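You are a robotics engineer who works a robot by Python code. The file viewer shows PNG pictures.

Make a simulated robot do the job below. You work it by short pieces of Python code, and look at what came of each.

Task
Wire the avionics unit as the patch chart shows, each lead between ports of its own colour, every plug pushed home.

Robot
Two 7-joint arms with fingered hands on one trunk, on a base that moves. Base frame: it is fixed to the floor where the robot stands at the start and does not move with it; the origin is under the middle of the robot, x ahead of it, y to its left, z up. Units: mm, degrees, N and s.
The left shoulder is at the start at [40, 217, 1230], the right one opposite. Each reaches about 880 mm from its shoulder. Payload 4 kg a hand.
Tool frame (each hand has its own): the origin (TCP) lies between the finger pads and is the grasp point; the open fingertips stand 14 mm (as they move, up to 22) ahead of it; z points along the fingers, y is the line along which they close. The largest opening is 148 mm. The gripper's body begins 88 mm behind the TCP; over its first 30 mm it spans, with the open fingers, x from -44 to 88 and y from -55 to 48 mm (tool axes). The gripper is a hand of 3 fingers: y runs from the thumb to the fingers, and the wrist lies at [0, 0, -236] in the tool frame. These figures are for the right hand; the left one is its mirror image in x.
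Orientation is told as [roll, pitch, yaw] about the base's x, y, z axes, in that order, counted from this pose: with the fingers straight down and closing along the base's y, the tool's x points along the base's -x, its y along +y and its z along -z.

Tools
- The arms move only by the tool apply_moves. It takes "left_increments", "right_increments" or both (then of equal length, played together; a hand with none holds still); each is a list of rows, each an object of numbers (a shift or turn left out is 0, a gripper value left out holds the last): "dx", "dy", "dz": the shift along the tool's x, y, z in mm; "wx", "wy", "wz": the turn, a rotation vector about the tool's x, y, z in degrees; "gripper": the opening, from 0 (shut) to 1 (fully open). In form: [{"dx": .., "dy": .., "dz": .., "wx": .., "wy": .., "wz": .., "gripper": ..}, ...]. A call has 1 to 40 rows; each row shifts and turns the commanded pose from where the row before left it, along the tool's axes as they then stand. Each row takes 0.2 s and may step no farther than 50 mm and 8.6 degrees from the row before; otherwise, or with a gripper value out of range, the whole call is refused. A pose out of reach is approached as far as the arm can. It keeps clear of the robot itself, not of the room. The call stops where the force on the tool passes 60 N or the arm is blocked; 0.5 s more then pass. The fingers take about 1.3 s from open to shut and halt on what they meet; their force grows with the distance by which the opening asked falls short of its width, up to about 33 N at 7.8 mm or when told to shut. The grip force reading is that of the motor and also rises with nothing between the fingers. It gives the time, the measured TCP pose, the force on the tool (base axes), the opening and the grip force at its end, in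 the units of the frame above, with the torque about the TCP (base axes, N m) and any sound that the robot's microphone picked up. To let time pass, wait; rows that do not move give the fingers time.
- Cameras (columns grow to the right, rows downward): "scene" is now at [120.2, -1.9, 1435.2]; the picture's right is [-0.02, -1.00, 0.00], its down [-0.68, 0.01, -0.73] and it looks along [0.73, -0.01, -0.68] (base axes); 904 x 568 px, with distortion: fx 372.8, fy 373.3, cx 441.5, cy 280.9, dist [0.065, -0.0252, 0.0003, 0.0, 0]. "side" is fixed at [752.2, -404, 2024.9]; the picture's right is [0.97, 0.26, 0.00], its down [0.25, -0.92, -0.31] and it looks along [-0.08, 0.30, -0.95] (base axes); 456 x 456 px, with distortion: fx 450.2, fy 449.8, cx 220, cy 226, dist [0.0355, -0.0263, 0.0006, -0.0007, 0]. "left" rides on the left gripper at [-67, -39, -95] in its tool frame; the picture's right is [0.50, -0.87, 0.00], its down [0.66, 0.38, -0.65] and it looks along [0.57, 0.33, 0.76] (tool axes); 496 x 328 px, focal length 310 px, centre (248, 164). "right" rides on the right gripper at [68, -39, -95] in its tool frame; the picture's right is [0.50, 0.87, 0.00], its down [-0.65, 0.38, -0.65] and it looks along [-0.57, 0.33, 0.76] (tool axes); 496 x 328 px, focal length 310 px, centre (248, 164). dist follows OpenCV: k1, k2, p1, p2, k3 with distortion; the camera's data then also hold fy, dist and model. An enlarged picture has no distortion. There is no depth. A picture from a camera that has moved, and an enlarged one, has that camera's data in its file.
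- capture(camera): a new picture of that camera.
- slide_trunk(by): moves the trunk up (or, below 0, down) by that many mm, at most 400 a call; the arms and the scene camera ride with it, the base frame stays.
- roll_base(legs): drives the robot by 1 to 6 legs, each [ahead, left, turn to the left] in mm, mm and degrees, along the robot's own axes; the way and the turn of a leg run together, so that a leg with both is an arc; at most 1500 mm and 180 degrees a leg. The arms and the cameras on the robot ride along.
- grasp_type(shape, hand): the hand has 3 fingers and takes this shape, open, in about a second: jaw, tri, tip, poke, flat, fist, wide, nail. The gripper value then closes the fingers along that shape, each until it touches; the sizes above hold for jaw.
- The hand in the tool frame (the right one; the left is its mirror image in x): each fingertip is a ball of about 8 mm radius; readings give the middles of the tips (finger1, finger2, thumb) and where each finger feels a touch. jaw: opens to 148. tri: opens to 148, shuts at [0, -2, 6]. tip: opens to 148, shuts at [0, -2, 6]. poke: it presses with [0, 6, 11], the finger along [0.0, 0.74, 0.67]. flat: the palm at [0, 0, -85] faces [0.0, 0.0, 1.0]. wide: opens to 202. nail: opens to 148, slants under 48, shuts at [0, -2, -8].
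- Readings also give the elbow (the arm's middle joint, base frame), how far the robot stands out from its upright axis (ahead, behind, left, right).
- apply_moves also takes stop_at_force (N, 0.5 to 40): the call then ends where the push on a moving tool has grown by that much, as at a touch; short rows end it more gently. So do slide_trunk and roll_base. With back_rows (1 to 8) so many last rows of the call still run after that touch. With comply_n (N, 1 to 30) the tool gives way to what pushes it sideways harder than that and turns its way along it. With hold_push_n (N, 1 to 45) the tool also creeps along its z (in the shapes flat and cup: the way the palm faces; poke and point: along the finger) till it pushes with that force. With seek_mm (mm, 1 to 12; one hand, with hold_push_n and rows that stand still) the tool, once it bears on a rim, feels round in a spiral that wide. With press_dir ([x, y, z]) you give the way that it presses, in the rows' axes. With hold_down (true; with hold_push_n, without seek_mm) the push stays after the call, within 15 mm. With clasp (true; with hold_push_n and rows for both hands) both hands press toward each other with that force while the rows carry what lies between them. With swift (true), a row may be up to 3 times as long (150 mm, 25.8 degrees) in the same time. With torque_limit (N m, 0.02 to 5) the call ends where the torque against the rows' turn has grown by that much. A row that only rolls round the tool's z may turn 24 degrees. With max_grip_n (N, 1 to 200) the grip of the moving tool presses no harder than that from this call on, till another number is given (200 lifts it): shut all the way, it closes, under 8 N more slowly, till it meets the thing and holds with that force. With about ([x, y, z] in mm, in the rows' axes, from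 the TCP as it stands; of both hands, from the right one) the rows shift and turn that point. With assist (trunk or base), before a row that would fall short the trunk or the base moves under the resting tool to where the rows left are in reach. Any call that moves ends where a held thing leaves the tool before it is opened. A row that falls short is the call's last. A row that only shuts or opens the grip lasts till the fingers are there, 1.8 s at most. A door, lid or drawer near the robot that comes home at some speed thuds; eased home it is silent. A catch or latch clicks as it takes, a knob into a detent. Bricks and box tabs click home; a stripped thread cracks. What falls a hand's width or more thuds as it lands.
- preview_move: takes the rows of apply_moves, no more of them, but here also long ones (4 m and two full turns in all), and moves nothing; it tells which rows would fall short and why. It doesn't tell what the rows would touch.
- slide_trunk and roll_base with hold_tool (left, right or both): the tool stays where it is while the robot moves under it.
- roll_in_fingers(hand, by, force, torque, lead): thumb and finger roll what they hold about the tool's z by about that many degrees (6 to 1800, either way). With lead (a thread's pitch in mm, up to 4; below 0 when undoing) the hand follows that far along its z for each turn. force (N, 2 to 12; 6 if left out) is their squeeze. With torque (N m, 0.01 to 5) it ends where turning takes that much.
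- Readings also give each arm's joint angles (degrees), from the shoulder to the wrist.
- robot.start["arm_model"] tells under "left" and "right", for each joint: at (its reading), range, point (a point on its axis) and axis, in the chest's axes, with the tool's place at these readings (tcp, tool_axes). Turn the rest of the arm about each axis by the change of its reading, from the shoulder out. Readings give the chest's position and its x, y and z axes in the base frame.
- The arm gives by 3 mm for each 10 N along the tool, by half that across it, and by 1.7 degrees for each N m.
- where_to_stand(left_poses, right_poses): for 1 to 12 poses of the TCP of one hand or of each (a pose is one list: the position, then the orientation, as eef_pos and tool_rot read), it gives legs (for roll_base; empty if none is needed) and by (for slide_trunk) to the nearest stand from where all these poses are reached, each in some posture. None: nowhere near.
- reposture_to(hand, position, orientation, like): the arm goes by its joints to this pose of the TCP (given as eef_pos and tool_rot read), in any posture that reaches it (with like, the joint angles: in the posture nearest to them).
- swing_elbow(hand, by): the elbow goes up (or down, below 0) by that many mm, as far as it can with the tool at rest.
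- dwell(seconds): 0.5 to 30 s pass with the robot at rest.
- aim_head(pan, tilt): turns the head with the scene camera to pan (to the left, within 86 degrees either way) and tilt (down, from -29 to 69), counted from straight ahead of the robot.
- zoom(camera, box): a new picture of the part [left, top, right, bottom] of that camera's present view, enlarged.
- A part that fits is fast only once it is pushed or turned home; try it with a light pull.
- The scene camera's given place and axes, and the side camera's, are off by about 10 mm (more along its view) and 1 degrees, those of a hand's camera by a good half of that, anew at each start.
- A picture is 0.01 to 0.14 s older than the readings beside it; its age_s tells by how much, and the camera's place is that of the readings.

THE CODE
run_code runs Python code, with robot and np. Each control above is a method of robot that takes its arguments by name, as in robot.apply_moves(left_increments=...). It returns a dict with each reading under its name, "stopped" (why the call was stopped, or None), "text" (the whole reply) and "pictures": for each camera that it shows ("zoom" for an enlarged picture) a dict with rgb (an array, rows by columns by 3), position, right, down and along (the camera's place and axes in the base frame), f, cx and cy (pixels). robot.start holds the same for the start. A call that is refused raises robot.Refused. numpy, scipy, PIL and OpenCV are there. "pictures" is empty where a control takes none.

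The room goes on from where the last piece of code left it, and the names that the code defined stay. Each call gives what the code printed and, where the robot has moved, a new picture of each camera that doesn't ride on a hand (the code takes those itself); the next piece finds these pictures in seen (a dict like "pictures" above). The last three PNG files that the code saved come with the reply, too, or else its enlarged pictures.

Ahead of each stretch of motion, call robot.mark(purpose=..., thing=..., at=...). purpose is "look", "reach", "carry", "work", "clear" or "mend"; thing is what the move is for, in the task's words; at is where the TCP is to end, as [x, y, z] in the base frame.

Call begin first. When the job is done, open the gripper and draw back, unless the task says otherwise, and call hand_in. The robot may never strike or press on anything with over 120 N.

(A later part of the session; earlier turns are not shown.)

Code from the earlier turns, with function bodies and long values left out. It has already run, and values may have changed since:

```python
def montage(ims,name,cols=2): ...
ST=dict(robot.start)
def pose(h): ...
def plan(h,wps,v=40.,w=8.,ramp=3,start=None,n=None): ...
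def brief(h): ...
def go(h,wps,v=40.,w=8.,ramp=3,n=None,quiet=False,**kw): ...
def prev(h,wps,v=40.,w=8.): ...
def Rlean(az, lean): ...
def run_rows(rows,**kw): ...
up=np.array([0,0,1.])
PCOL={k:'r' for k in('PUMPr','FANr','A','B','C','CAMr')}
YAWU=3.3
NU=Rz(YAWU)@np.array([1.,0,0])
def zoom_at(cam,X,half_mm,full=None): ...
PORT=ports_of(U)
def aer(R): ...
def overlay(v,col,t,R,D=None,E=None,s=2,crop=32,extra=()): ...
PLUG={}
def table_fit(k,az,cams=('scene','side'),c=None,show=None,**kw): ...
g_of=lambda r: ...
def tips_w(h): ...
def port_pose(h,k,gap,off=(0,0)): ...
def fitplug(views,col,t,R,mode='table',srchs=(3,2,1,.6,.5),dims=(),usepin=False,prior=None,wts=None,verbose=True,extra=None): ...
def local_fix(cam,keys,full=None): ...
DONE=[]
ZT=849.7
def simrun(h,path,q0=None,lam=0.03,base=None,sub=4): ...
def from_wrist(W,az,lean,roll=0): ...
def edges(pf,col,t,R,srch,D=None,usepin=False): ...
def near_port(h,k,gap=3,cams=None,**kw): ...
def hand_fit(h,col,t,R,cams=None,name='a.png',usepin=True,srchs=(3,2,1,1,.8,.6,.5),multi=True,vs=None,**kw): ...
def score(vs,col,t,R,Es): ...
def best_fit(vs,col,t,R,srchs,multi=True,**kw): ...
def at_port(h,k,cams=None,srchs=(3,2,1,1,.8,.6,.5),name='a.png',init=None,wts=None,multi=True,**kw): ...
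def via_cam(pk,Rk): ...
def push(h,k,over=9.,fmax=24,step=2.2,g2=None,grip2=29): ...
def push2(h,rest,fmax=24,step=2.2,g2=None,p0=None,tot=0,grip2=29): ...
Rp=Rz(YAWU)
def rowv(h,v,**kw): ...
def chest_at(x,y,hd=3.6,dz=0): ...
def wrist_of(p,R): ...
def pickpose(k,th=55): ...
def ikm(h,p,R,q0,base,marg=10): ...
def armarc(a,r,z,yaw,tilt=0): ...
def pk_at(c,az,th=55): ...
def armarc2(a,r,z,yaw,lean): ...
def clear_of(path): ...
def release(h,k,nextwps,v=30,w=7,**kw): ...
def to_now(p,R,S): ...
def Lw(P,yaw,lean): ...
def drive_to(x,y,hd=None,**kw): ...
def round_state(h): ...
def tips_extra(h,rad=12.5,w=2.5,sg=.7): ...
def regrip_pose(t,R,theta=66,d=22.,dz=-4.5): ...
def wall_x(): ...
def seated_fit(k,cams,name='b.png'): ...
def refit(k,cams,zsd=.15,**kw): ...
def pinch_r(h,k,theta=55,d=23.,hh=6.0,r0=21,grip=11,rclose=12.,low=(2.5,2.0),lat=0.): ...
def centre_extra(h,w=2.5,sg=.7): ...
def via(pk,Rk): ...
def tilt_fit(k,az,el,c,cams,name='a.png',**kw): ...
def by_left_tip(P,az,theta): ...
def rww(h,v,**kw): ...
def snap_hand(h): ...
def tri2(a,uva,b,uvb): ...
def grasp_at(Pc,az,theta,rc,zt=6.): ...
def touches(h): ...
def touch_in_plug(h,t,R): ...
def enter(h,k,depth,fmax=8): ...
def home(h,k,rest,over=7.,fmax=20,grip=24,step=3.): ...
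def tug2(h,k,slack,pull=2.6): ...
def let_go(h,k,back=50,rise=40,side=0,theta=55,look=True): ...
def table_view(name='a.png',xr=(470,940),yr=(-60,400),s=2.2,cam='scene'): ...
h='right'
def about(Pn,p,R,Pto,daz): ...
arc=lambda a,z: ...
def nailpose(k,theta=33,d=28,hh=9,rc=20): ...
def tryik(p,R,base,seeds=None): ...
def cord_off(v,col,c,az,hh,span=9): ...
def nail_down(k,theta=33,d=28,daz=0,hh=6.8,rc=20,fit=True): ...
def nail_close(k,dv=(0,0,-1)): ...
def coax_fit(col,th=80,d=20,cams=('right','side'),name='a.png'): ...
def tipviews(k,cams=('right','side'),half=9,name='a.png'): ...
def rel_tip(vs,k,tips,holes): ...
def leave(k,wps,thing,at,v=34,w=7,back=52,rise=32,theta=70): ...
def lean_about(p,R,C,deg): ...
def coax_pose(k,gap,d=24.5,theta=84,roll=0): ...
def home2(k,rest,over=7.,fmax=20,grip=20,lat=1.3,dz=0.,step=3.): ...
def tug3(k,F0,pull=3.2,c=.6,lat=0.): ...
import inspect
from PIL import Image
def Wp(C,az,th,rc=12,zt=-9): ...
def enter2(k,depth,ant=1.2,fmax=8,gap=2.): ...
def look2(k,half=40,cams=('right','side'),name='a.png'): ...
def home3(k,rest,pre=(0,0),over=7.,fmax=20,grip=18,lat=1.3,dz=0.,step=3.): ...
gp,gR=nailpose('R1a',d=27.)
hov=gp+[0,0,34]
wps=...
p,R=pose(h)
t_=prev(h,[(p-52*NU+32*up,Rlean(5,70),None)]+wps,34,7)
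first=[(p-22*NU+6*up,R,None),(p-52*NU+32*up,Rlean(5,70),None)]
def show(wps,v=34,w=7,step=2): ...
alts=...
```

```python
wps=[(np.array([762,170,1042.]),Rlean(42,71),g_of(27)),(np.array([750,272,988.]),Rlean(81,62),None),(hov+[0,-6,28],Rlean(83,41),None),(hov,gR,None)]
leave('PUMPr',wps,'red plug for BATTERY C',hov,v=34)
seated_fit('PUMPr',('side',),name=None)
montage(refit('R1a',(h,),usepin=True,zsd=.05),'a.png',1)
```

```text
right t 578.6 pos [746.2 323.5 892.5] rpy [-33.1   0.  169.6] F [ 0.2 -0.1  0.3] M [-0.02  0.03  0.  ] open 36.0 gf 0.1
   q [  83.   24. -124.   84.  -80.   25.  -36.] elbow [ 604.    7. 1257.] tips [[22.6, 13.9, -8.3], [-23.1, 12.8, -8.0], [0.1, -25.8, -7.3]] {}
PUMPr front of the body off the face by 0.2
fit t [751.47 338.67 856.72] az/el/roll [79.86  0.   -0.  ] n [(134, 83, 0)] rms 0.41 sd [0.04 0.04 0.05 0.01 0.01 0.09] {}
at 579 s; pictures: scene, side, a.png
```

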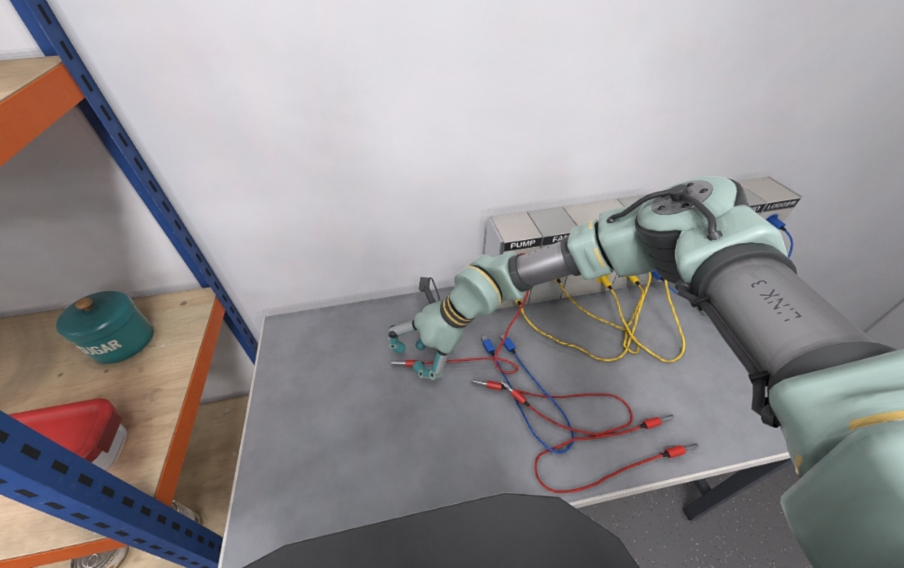

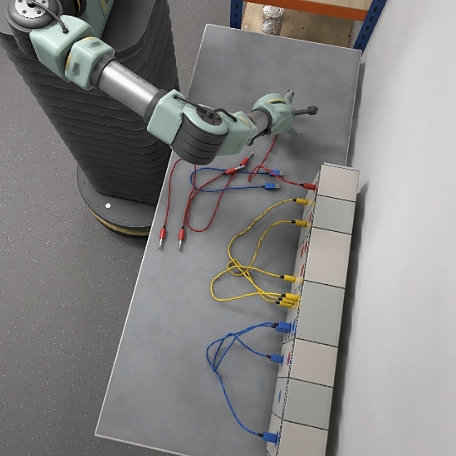

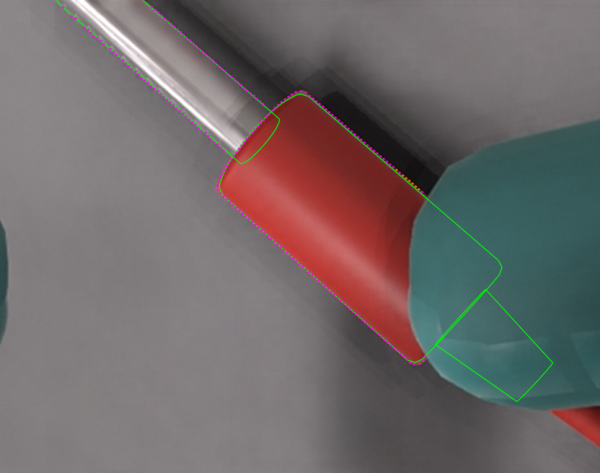

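```python
nail_down('R1a',d=26.5,fit=False,hh=7.2)
montage(refit('R1a',(h,),usepin=True,zsd=.05),'a.png',1); t,R=PLUG['R1a']; tp=(tips_w(h)-t)@R; print(tp.round(1))
```

```text
right t 581.0 pos [749.2 326.2 857.1] rpy [-33.1   0.1 169.7] F [0.3 0.6 5.7] M [-0.16  0.05 -0.01] open 23.8 gf 0.2
   q [  77.   22. -121.   78.  -78.   26.  -43.] elbow [ 602.   14. 1228.] tips [[17.4, 9.4, -9.3], [-16.8, 8.7, -8.7], [0.5, -19.7, -8.5]] {'right_touch': [[35.3, 25.0, -8.7], [-34.5, 25.1, -7.7], None]}
  tip [17.4, 9.4, -9.3] h 10.1 touch offset ([17.9, 15.6, 0.6], 'h', np.float64(1.1))
  tip [-16.8, 8.7, -8.7] h 9.9 touch offset ([-17.7, 16.4, 1.0], 'h', np.float64(0.1))
  tip [0.5, -19.7, -8.5] h 25.3 touch offset None
tips in plug frame [[-25.7, -17.3, 3.1], [-24.7, 16.9, 2.9], [-0.8, -0.5, 18.3]]
fit t [750.72 337.68 856.74] az/el/roll [80.33 -0.    0.  ] n [(126, 50, 44)] rms 0.42 sd [0.04 0.04 0.05 0.01 0.01 0.09] {}
[[-24.7 -17.7   3.1]
 [-23.4  16.5   2.9]
 [  0.3  -1.   18.2]]
at 581 s; pictures: scene, side, a.png
```

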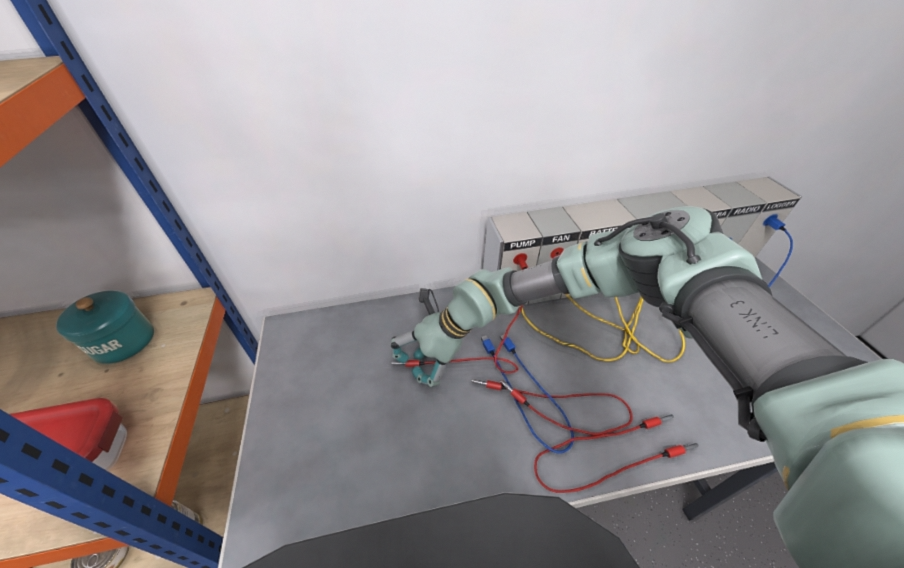

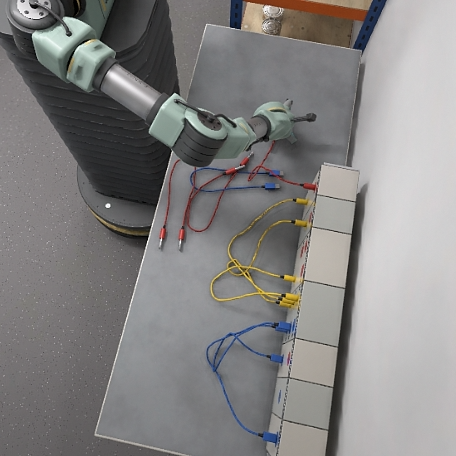

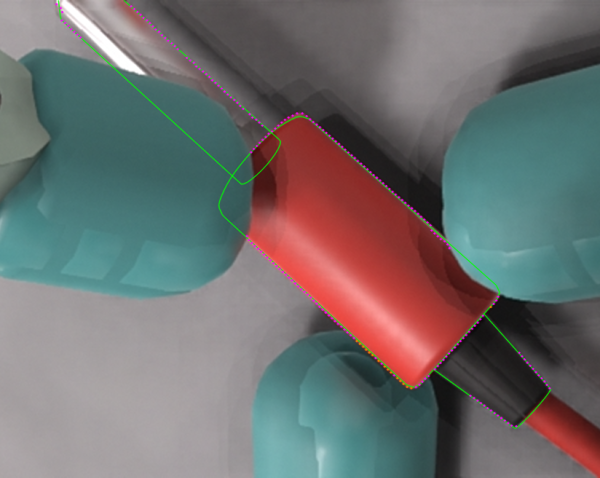

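```python
dv=R@np.array([-1.8,.4,0])
nail_close('R1a',dv=tuple(dv))
p,Rt=pose(h)
wps=[Wp([746,312,880],78,42),Wp([742,250,940],62,60),Wp([748,120,1035],28,68),Wp([775,-50,1040],6,66),Wp([800,-128,1005],3,64)]
prev(h,wps,26,6); show(wps,26,6,3)
r=robot.capture(camera='right'); im=Image.fromarray(r['pictures']['right']['rgb']); im.resize((992,656),Image.LANCZOS).save('a.png')
```

```text
right t 582.1 pos [748.4 324.2 855.7] rpy [-33.3   0.  169.7] F [-0.5 -1.1  3.7] M [0.03 0.   0.03] open 16.8 gf 16.1
   q [  77.   23. -121.   78.  -78.   26.  -43.] elbow [ 598.   12. 1224.] tips [[12.6, 5.0, -9.9], [-13.1, 4.8, -9.9], [0.5, -9.0, -14.4]] {'right_touch': [[6.4, 6.6, -2.6], [-6.5, 6.7, -2.6], [-0.3, -4.3, -6.6]]}
  tip [12.6, 5.0, -9.9] h 11.5 touch offset ([-6.2, 1.6, 7.3], 'h', np.float64(4.5))
  tip [-13.1, 4.8, -9.9] h 11.6 touch offset ([6.6, 1.9, 7.3], 'h', np.float64(4.5))
  tip [0.5, -9.0, -14.4] h 23.0 touch offset ([-0.8, 4.7, 7.8], 'h', np.float64(13.9))
touch in plug frame [[-20.7, -6.3, -2.5], [-20.6, 6.6, -2.5], [-13.7, 0.3, 6.8]]
26 rows: every row is in reach
right fingertips at the last pose, as now bent (base frame): [[802.0, -140.0, 1007.0], [800.0, -114.0, 1007.0], [804.0, -127.0, 1022.0]]
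[  76.   24. -119.   77.  -77.   26.  -46.] 0.0 [ 593.   11. 1219.]
[  69.   34. -108.   84.  -71.   19.  -53.] 0.0 [ 561.  -48. 1198.]
[  66.   46. -105.   96.  -67.    2.  -47.] 0.0 [ 517. -113. 1201.]
[  84.   50. -129.  111.  -38.  -28.  -47.] 0.0 [ 516. -138. 1275.]
[  89.   58. -132.  120.  -22.  -44.  -50.] 0.0 [ 484. -170. 1295.]
[  89.   65. -131.  121.  -17.  -50.  -48.] 0.0 [ 448. -195. 1295.]
[  91.   69. -132.  118.  -12.  -51.  -48.] 0.0 [ 422. -210. 1302.]
[  94.   73. -133.  110.  -12.  -41.  -50.] 0.0 [ 401. -220. 1308.]
[  89.   72. -130.   98.  -23.  -32.  -42.] 0.0 [ 405. -218. 1297.]
[  88.   72. -130.   97.  -24.  -32.  -41.] 0.0
at 582 s; pictures: scene, side, a.png
```

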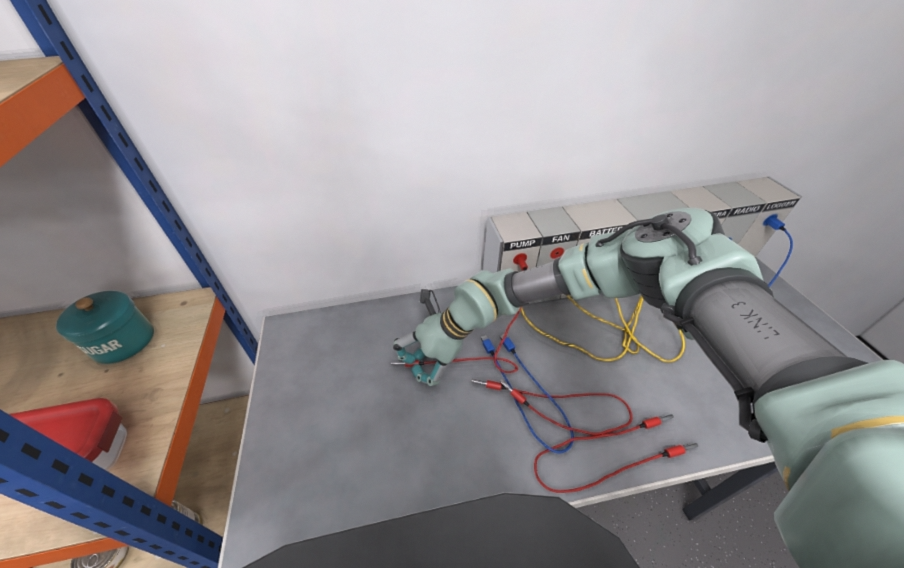

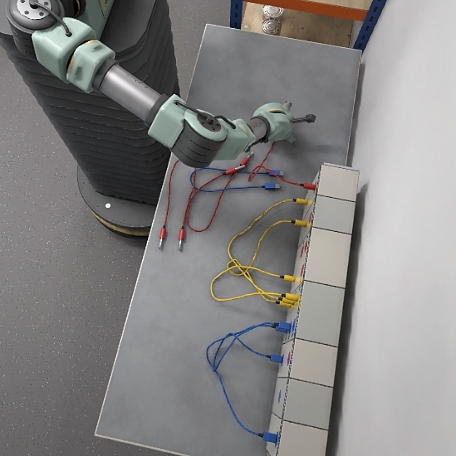

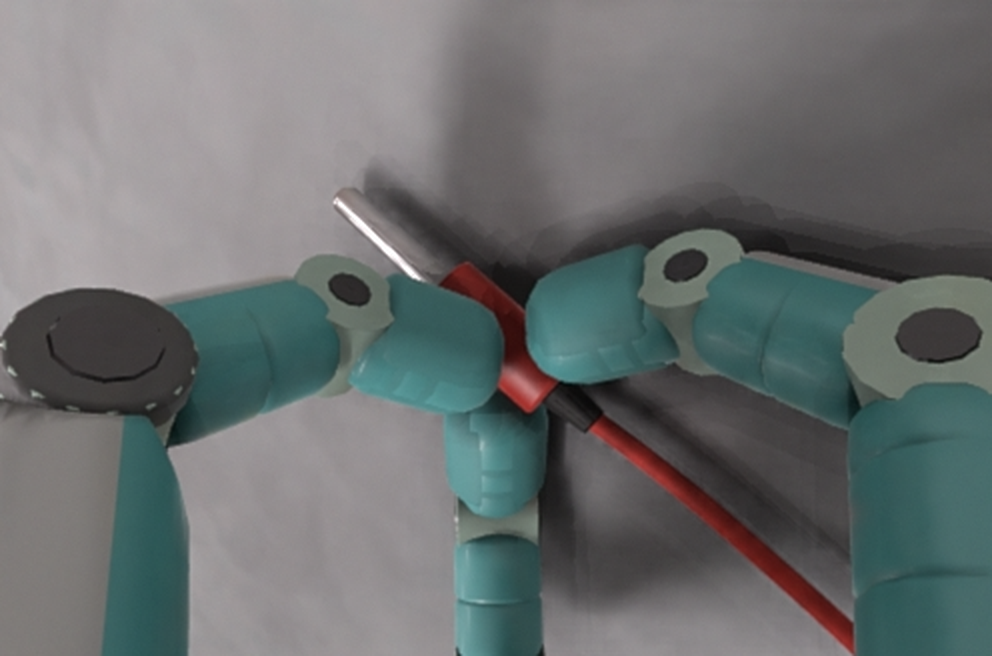

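```python
robot.mark(purpose='carry',thing='red plug to BATTERY C',at=[812,-133,1000])
wps=[Wp([746,312,880],78,42),Wp([742,250,945],62,60),Wp([748,120,1040],28,66),Wp([770,-50,1040],7,62),Wp([800,-132,1003],4,56)]
go(h,wps,v=27,w=6,ramp=4,max_grip_n=14); touches(h)
t,R=coax_fit('r',th=48,d=17,cams=('right','side'),name='b.png')
t,R,vs=at_port(h,'C')
```

```text
right t 587.9 pos [ 812.9 -128.8 1002.8] rpy [-55.9   0.2  94.4] F [0.3 0.6 0.3] M [ 0.03  0.04 -0.03] open 15.2 gf 14.3
   q [  91.   73. -127.   97.    3.  -22.  -73.] elbow [ 404. -220. 1301.] tips [[12.0, 7.0, -9.7], [-12.7, 7.0, -10.5], [-1.0, -12.0, -9.7]] {'right_touch': [[6.2, 8.4, -7.0], [-7.5, 7.0, -7.2], [0.1, -7.8, -4.0]]}
  tip [12.0, 7.0, -9.7] h 152.8 touch offset ([-5.8, 1.4, 2.7], 'h', np.float64(150.1))
  tip [-12.7, 7.0, -10.5] h 153.1 touch offset ([5.2, 0.0, 3.3], 'h', np.float64(151.3))
  tip [-1.0, -12.0, -9.7] h 168.5 touch offset ([1.1, 4.2, 5.7], 'h', np.float64(161.8))
fit t [ 824.06 -127.9  1008.1 ] az/el/roll [ 4.  12.6 -0.1] n [(67, 95, 31), (37, 89, 28)] scores [259, 261, 261, 261, 260]
tips in plug frame [[-23.7, -12.2, -0.5], [-24.5, 12.5, 0.1], [-10.0, 0.9, 12.6]] theta 43.3
axis in tool [ 0.007 -0.728  0.686] front in tool [ -0.  -10.7   6.3]
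right [('C', 1.0), ('FANr', 0.46)] [-0.08 -0.27  0.31  0.04  0.03 -0.01]
side [('C', 0.32), ('A', 0.76), ('B', 0.69), ('G', 0.65), ('FANr', 0.33), ('CAMr', 0.78)] [-0.01  0.    0.01  0.   -0.    0.01]
fit t [ 824.49 -127.81 1007.74] az/el/roll [ 3.8 12.9 -0.1] n [(68, 102, 26), (39, 92, 30)] scores [262, 263, 263, 266, 265]
tips in plug frame [[-24.0, -12.3, 0.1], [-24.9, 12.4, 0.7], [-10.3, 0.8, 13.1]] theta 43.0
C tip (gap,left,up) [28.16  5.13 13.82] yaw/pitch/roll [ 0.1 12.9 -0.1]
at 588 s; pictures: scene, side, b.png, a.png
```

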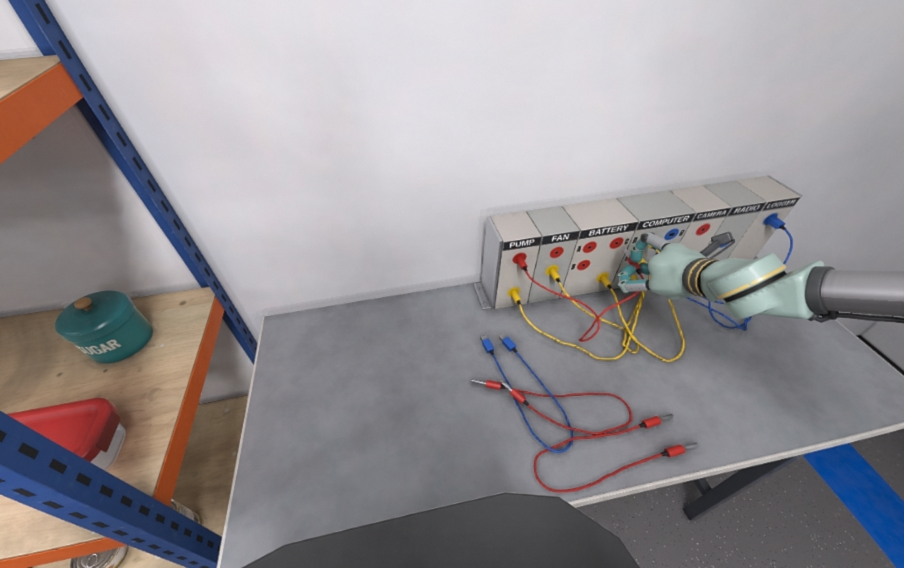

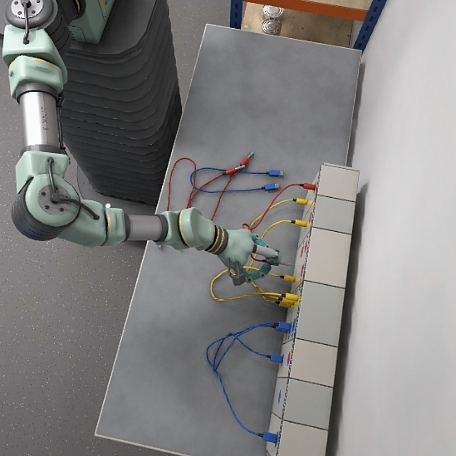

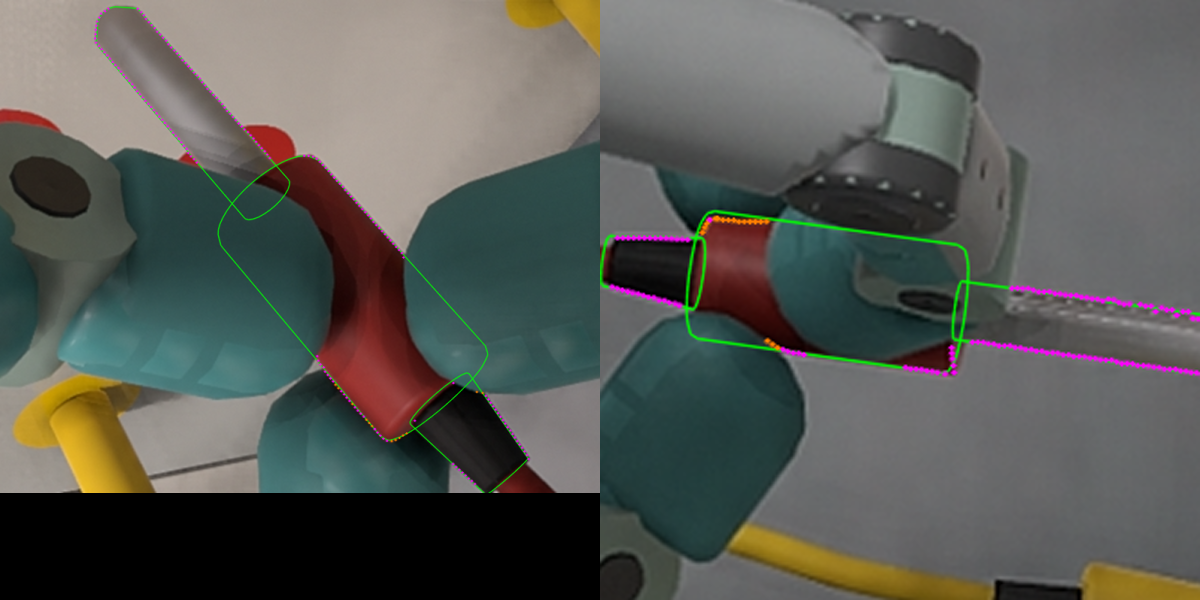

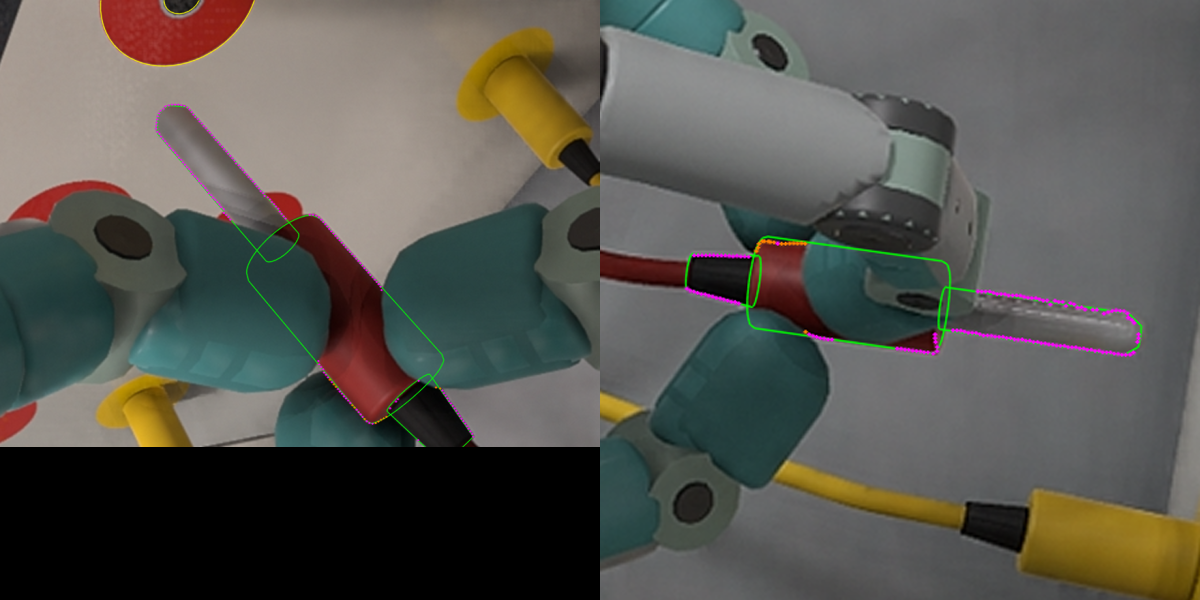

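```python
pp,RR=port_pose(h,'C',5)
t_=prev(h,[(pp,RR,None),(pp+16*NU,RR,None),(pp+12*NU,Rlean(YAWU,81),None)],8,4)
if 'every row is in reach' in t_:
    go(h,[(pp,RR,None)],v=8,w=4,ramp=2); touches(h)
    t,R,vs=at_port(h,'C')
```

```text
18 rows: every row is in reach
right fingertips at the last pose, as now bent (base frame): [[836.0, -145.0, 993.0], [835.0, -120.0, 993.0], [838.0, -133.0, 1012.0]]
right t 589.6 pos [ 834.1 -133.9  999.8] rpy [-43.    0.3  94. ] F [-0.9  0.1  0.5] M [ 0.    0.   -0.02] open 15.9 gf 14.5
   q [ 108.   62. -147.   88.   50.  -15. -109.] elbow [ 459. -190. 1347.] tips [[11.6, 6.1, -9.8], [-13.8, 5.1, -11.2], [0.0, -10.4, -12.8]] {'right_touch': [[6.4, 8.1, -7.4], [-6.9, 6.1, -7.5], [-0.2, -5.5, -6.7]]}
  tip [11.6, 6.1, -9.8] h 153.2 touch offset ([-5.2, 2.0, 2.4], 'h', np.float64(150.0))
  tip [-13.8, 5.1, -11.2] h 154.7 touch offset ([6.9, 1.0, 3.7], 'h', np.float64(151.4))
  tip [0.0, -10.4, -12.8] h 166.6 touch offset ([-0.2, 4.9, 6.1], 'h', np.float64(158.7))
right [('C', 0.94), ('FANr', 0.62)] [-0.67  0.38  0.21 -0.   -0.02  0.01]
side [('C', 0.44), ('A', 0.76), ('B', 0.71), ('G', 0.69), ('FANr', 0.35), ('CAMr', 0.89)] [-0.01  0.    0.01  0.   -0.    0.02]
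fit t [ 848.06 -133.19  998.39] az/el/roll [ 0.6 -5.4 -0.4] n [(74, 107, 29), (37, 90, 43)] scores [308, 308, 308, 309, 309]
tips in plug frame [[-24.7, -12.8, 2.1], [-26.6, 12.5, 3.7], [-16.7, -0.7, 16.4]] theta 48.3
C tip (gap,left,up) [ 4.4  -3.34 -4.79] yaw/pitch/roll [-3.  -5.4 -0.4]
at 590 s; pictures: scene, side, a.png
```

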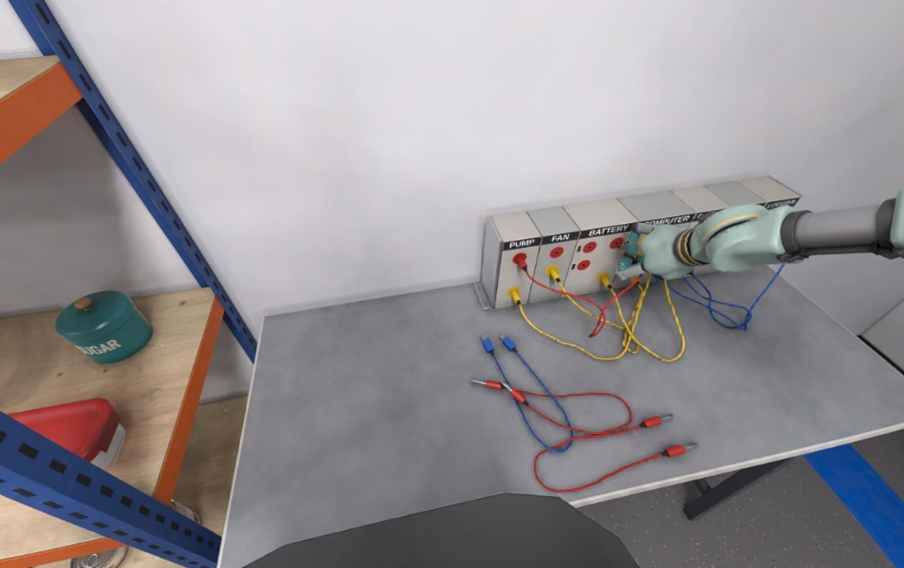

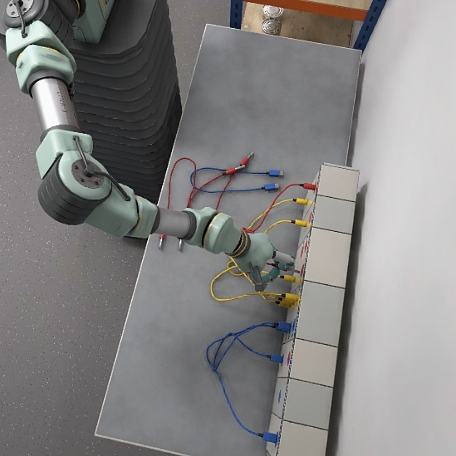

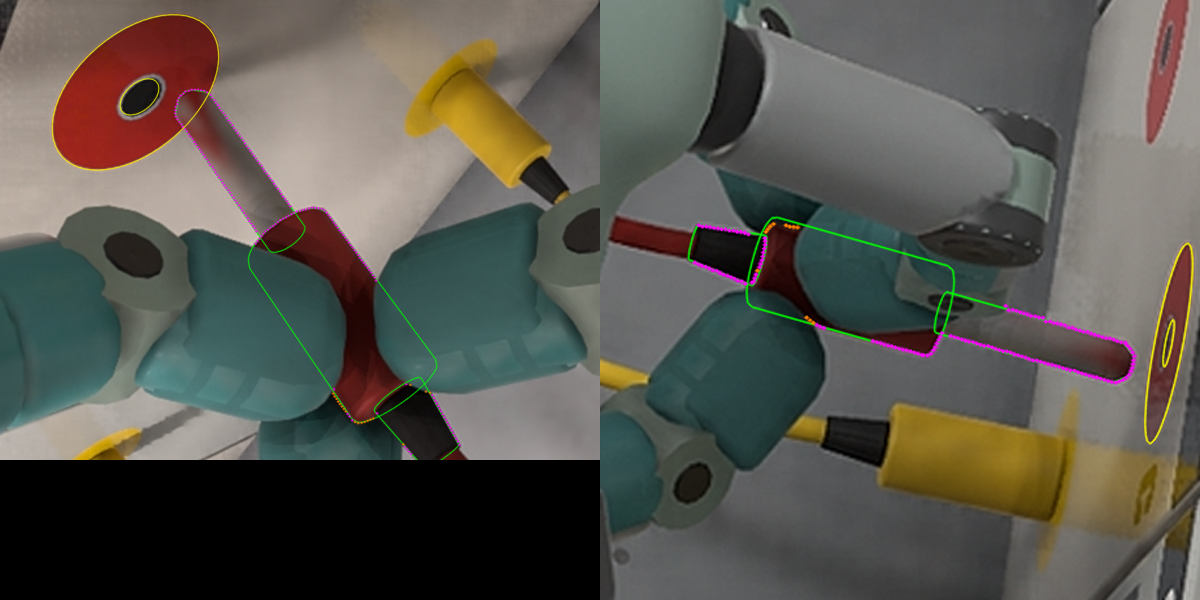

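```python
k='C'
ok,dep=enter2(k,15,ant=2.0,gap=2.5); brief(h); touches(h)
look2(k)
```

```text
entered: depth [12.  -1.  -2.1] of 15 F [-5.6  1.2 -0.8]
right t 592.4 pos [ 850.3 -132.8  998.5] rpy [-50.2  -0.1  97.1] F [-5.7  0.8 -0.8] M [ 0.02  0.01 -0.03] open 15.6 gf 13.7
   q [  95.   66. -131.   84.   35.  -12. -106.] elbow [ 446. -200. 1314.] tips [[11.9, 5.7, -11.5], [-12.8, 6.4, -10.6], [0.4, -11.5, -10.4]] {'right_touch': [[6.2, 7.1, -8.4], [-7.4, 7.8, -7.9], [0.5, -5.6, -4.8]]}
  tip [11.9, 5.7, -11.5] h 151.8 touch offset ([-5.7, 1.4, 3.1], 'h', np.float64(148.7))
  tip [-12.8, 6.4, -10.6] h 150.7 touch offset ([5.4, 1.4, 2.7], 'h', np.float64(147.9))
  tip [0.4, -11.5, -10.4] h 164.3 touch offset ([0.1, 5.9, 5.6], 'h', np.float64(156.2))
at 592 s; pictures: scene, side, a.png
```

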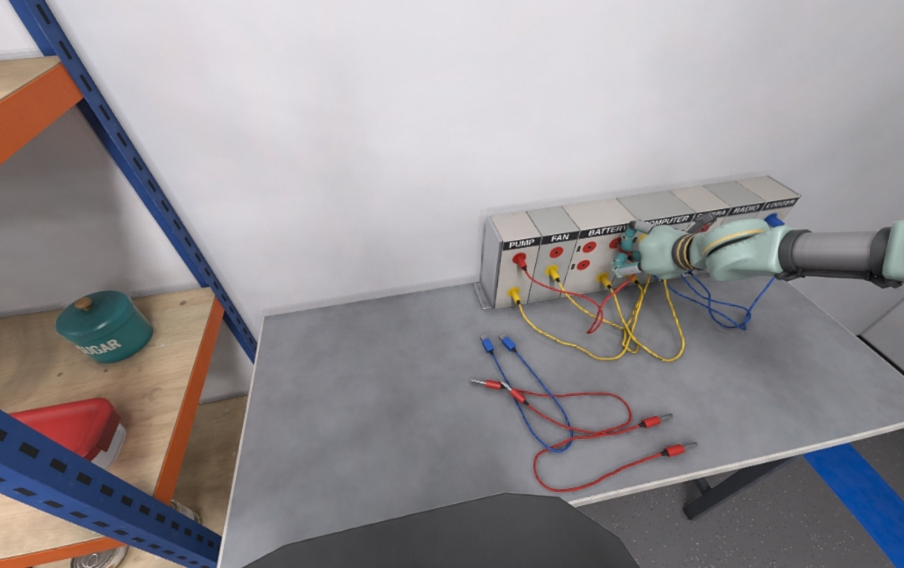

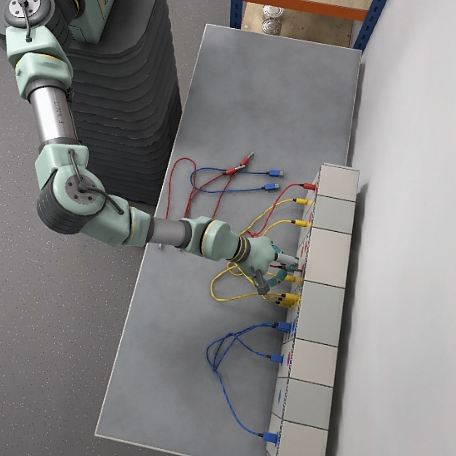

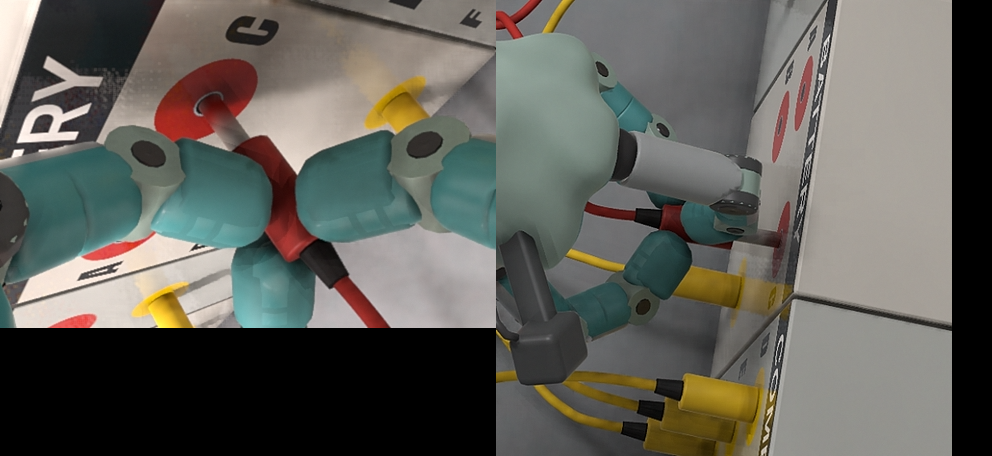

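```python
def depth_fit(k,g0s,cams=('right','side'),name='a.png'):
    col=PCOL[k]; near=[j for j in sorted(PORT,key=lambda j:np.linalg.norm(PORT[j]-PORT[k])) if j not in DONE][:6]; vs=[]
    for cam in cams:
        mk,full,ob,d=local_fix(cam,near); vs.append(mk(zoom_at(cam,PORT[k]-(np.mean(g0s)+12)*NU,30,full)))
    best=None
    for g0 in g0s:
        t,R,D,Es=fitplug(vs,col,PORT[k]-g0*NU,Rp,mode='free',srchs=(3,2,1,1,.6,.5),prior=[4,1,1,.01,3,3],verbose=False,usepin=False)
        sc=sum(len(E[0]) for E in Es); print(g0,'->',(Rp.T@(t-PORT[k])).round(1),aer(Rp.T@R).round(1),sc)
        if best is None or sc>best[0]: best=(sc,t,R,D,Es)
    _,t,R,D,Es=best
    montage([overlay(v,col,t,R,D,E[0],s=2,crop=45) for v,E in zip(vs,Es)],name,len(vs))
    print('tips in plug frame',((tips_w(h)-t)@R).round(1).tolist()); return t,R
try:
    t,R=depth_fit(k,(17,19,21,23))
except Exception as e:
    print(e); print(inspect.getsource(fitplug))
```

```text
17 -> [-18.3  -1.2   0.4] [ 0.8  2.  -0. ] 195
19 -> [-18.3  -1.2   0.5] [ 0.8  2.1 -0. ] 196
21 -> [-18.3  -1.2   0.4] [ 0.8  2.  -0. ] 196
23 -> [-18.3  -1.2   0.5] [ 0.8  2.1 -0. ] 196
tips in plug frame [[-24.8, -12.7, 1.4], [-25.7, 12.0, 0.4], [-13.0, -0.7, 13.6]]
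at 592 s; pictures: a.png
```

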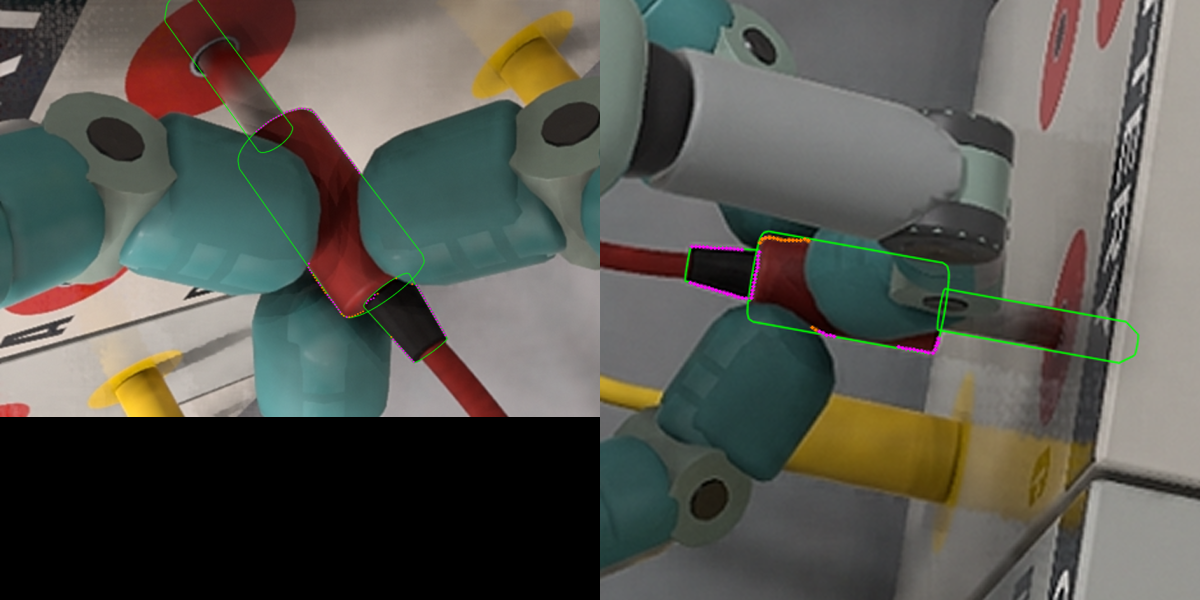

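```python
def swing(k,gap,d=22.5,theta=82,fwd=1.,grip=11,dyaw=0.,w=4.5):
    X=PORT[k]-(gap+d)*NU; R2=Rlean(YAWU+dyaw,theta); p2=X+fwd*NU-R2@np.array([0,0.,-4.5])
    go(h,[(p2,R2,None)],v=5,w=w,ramp=2,max_grip_n=grip); touches(h)
    print('tips rel port',((tips_w(h)-PORT[k])@Rp).round(1).tolist(),'F',(Rp.T@np.array(ST[h+'_wrist_force'])).round(1))
swing(k,18.3,d=21.5)
look2(k)
```

```text
right t 594.8 pos [ 849.5 -130.4 1001.6] rpy [-81.9  -0.2  93.7] F [ 0.5 -1.4  0.5] M [-0.01  0.04  0.  ] open 14.9 gf 10.3
   q [ 12.  54. -22.  83. -53.  -8. -66.] elbow [ 345. -167. 1101.] tips [[12.6, 4.2, -9.9], [-12.2, 4.2, -11.2], [0.0, -11.1, -11.8]] {'right_touch': [[7.5, 4.8, -7.7], [-6.9, 3.9, -6.9], [0.2, -4.5, -8.1]]}
  tip [12.6, 4.2, -9.9] h 149.1 touch offset ([-5.1, 0.6, 2.2], 'h', np.float64(148.2))
  tip [-12.2, 4.2, -11.2] h 149.4 touch offset ([5.3, -0.3, 4.3], 'h', np.float64(149.0))
  tip [0.0, -11.1, -11.8] h 164.6 touch offset ([0.2, 6.6, 3.7], 'h', np.float64(157.5))
tips rel port [[-42.2, -11.7, -1.7], [-43.5, 13.1, -1.4], [-41.9, 0.8, 13.8]] F [ 0.4 -1.4  0.5]
at 595 s; pictures: scene, side, a.png
```

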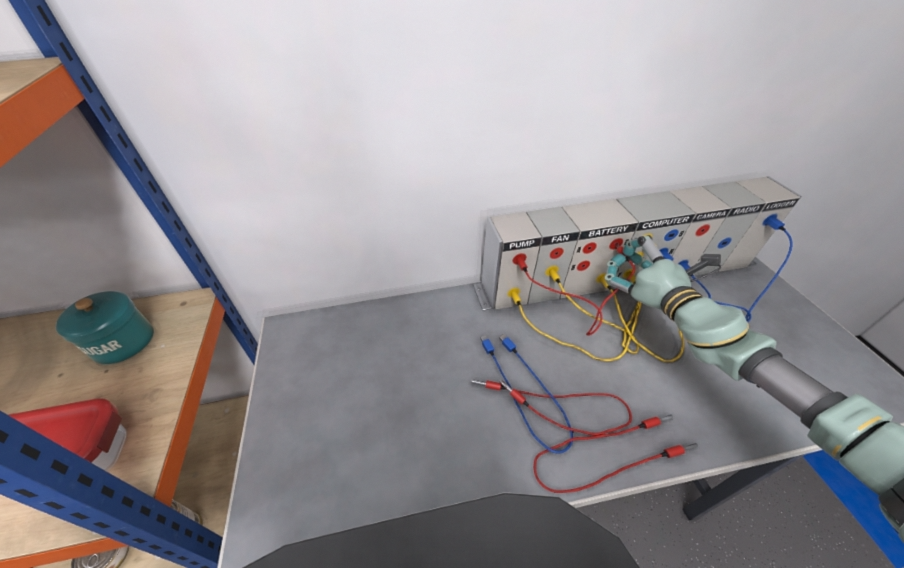

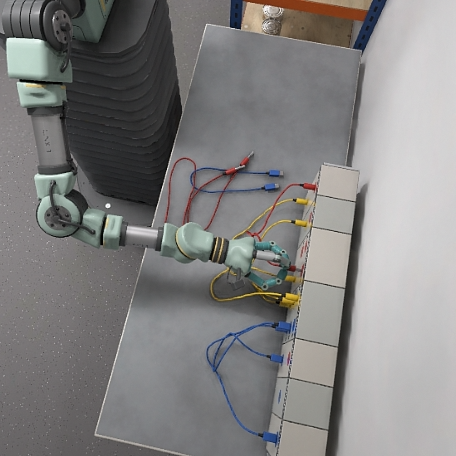

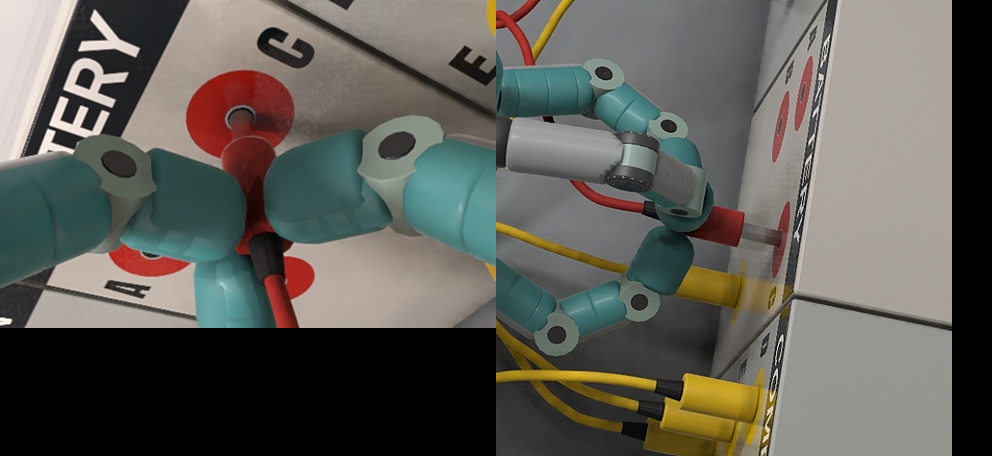

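```python
ok,F=home3(k,17.5,pre=(-.8,-.6),lat=1.6,step=3.5); print(ok)
if ok: tug3(k,F[0],pull=4.5,lat=1.6)
t,R,vs=seated_fit(k,('side',),name='b.png'); look2(k)
```

```text
pushed: adv [18.7 -1.1 -1.3] of 17.5 F [-12.   -2.1   2.3] gf 18.0 tips rel port [[-23.3, -12.7, -4.7], [-25.0, 12.0, -2.4], [-23.0, 0.2, 11.0]]
False
C front of the body off the face by 2.5
at 597 s; pictures: scene, side, b.png, a.png
```

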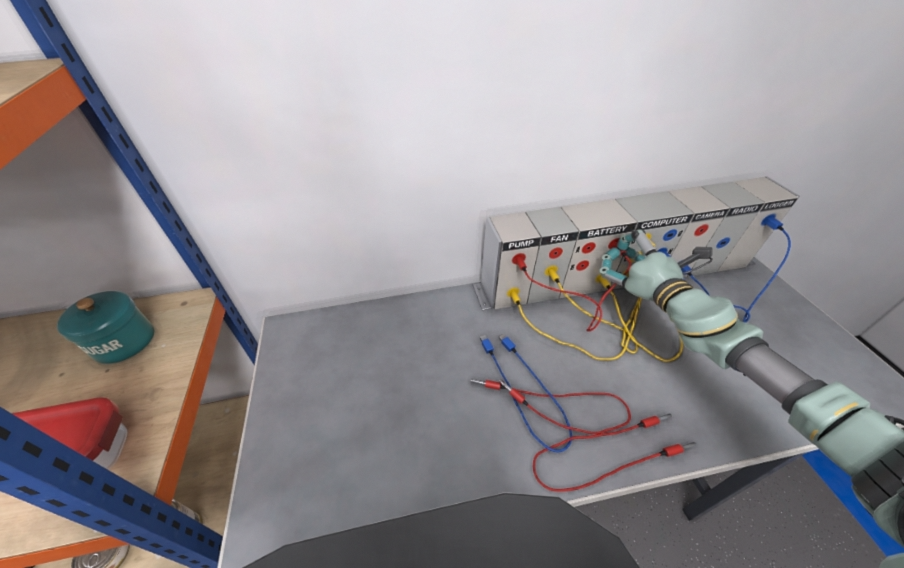

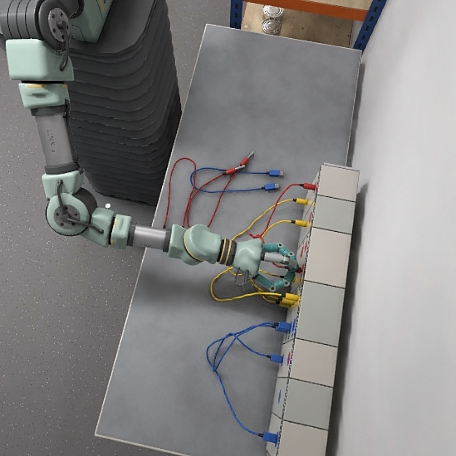

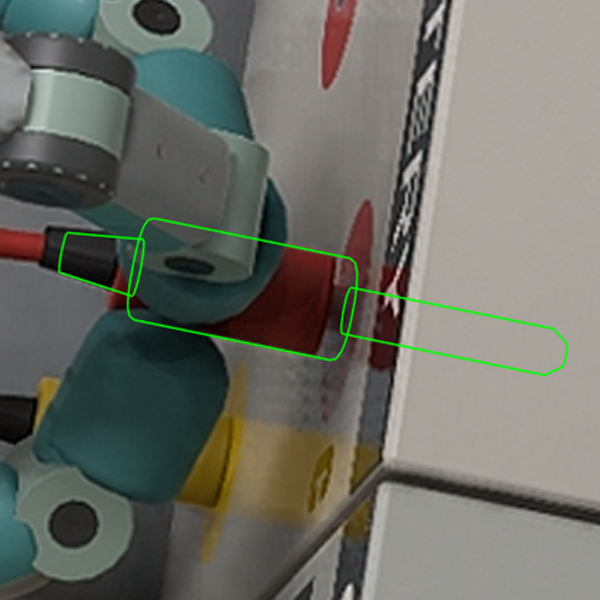

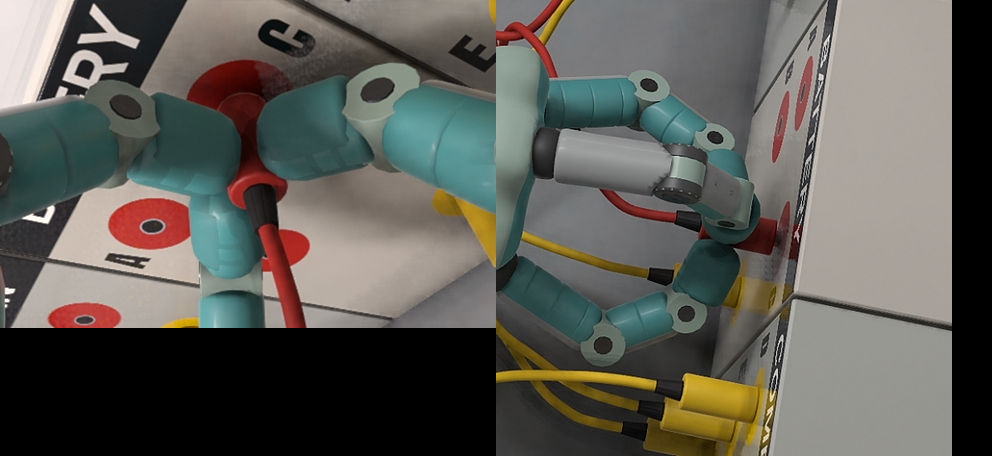

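```python
rows=[rowv(h,[0,-.2,.5],gripper=g_of(8.)),rowv(h,[2.2,0,.3]),rowv(h,[2.2,0,0]),rowv(h,[2.2,0,0]),dict(dx=0.),dict(dx=0.)]
p0=pose(h)[0]; res=run_rows({h:rows},stop_at_force=10,max_grip_n=23); F=Rp.T@np.array(ST.get(h+'_mean force',ST[h+'_wrist_force']))
print((Rp.T@(pose(h)[0]-p0)).round(1),F.round(1),ST[h+'_finger_force'],((tips_w(h)-PORT[k])@Rp).round(1).tolist())
if 'snap' in res['text']: tug3(k,F[0],pull=4.5,lat=1.4)
t,R,vs=seated_fit(k,('side',),name='b.png'); look2(k)
```

```text
STOP: None ['heard: snap']
[3.5 0.6 1.3] [-17.   -1.5   1.5] 22.7 [[-19.7, -12.1, -3.4], [-21.1, 12.4, -1.7], [-19.4, 0.8, 12.3]]
pull: moved [-2.3 -0.8  0. ] F [ 1.7 -1.   1. ]
C front of the body off the face by -0.5
at 600 s; pictures: scene, side, b.png, a.png
```

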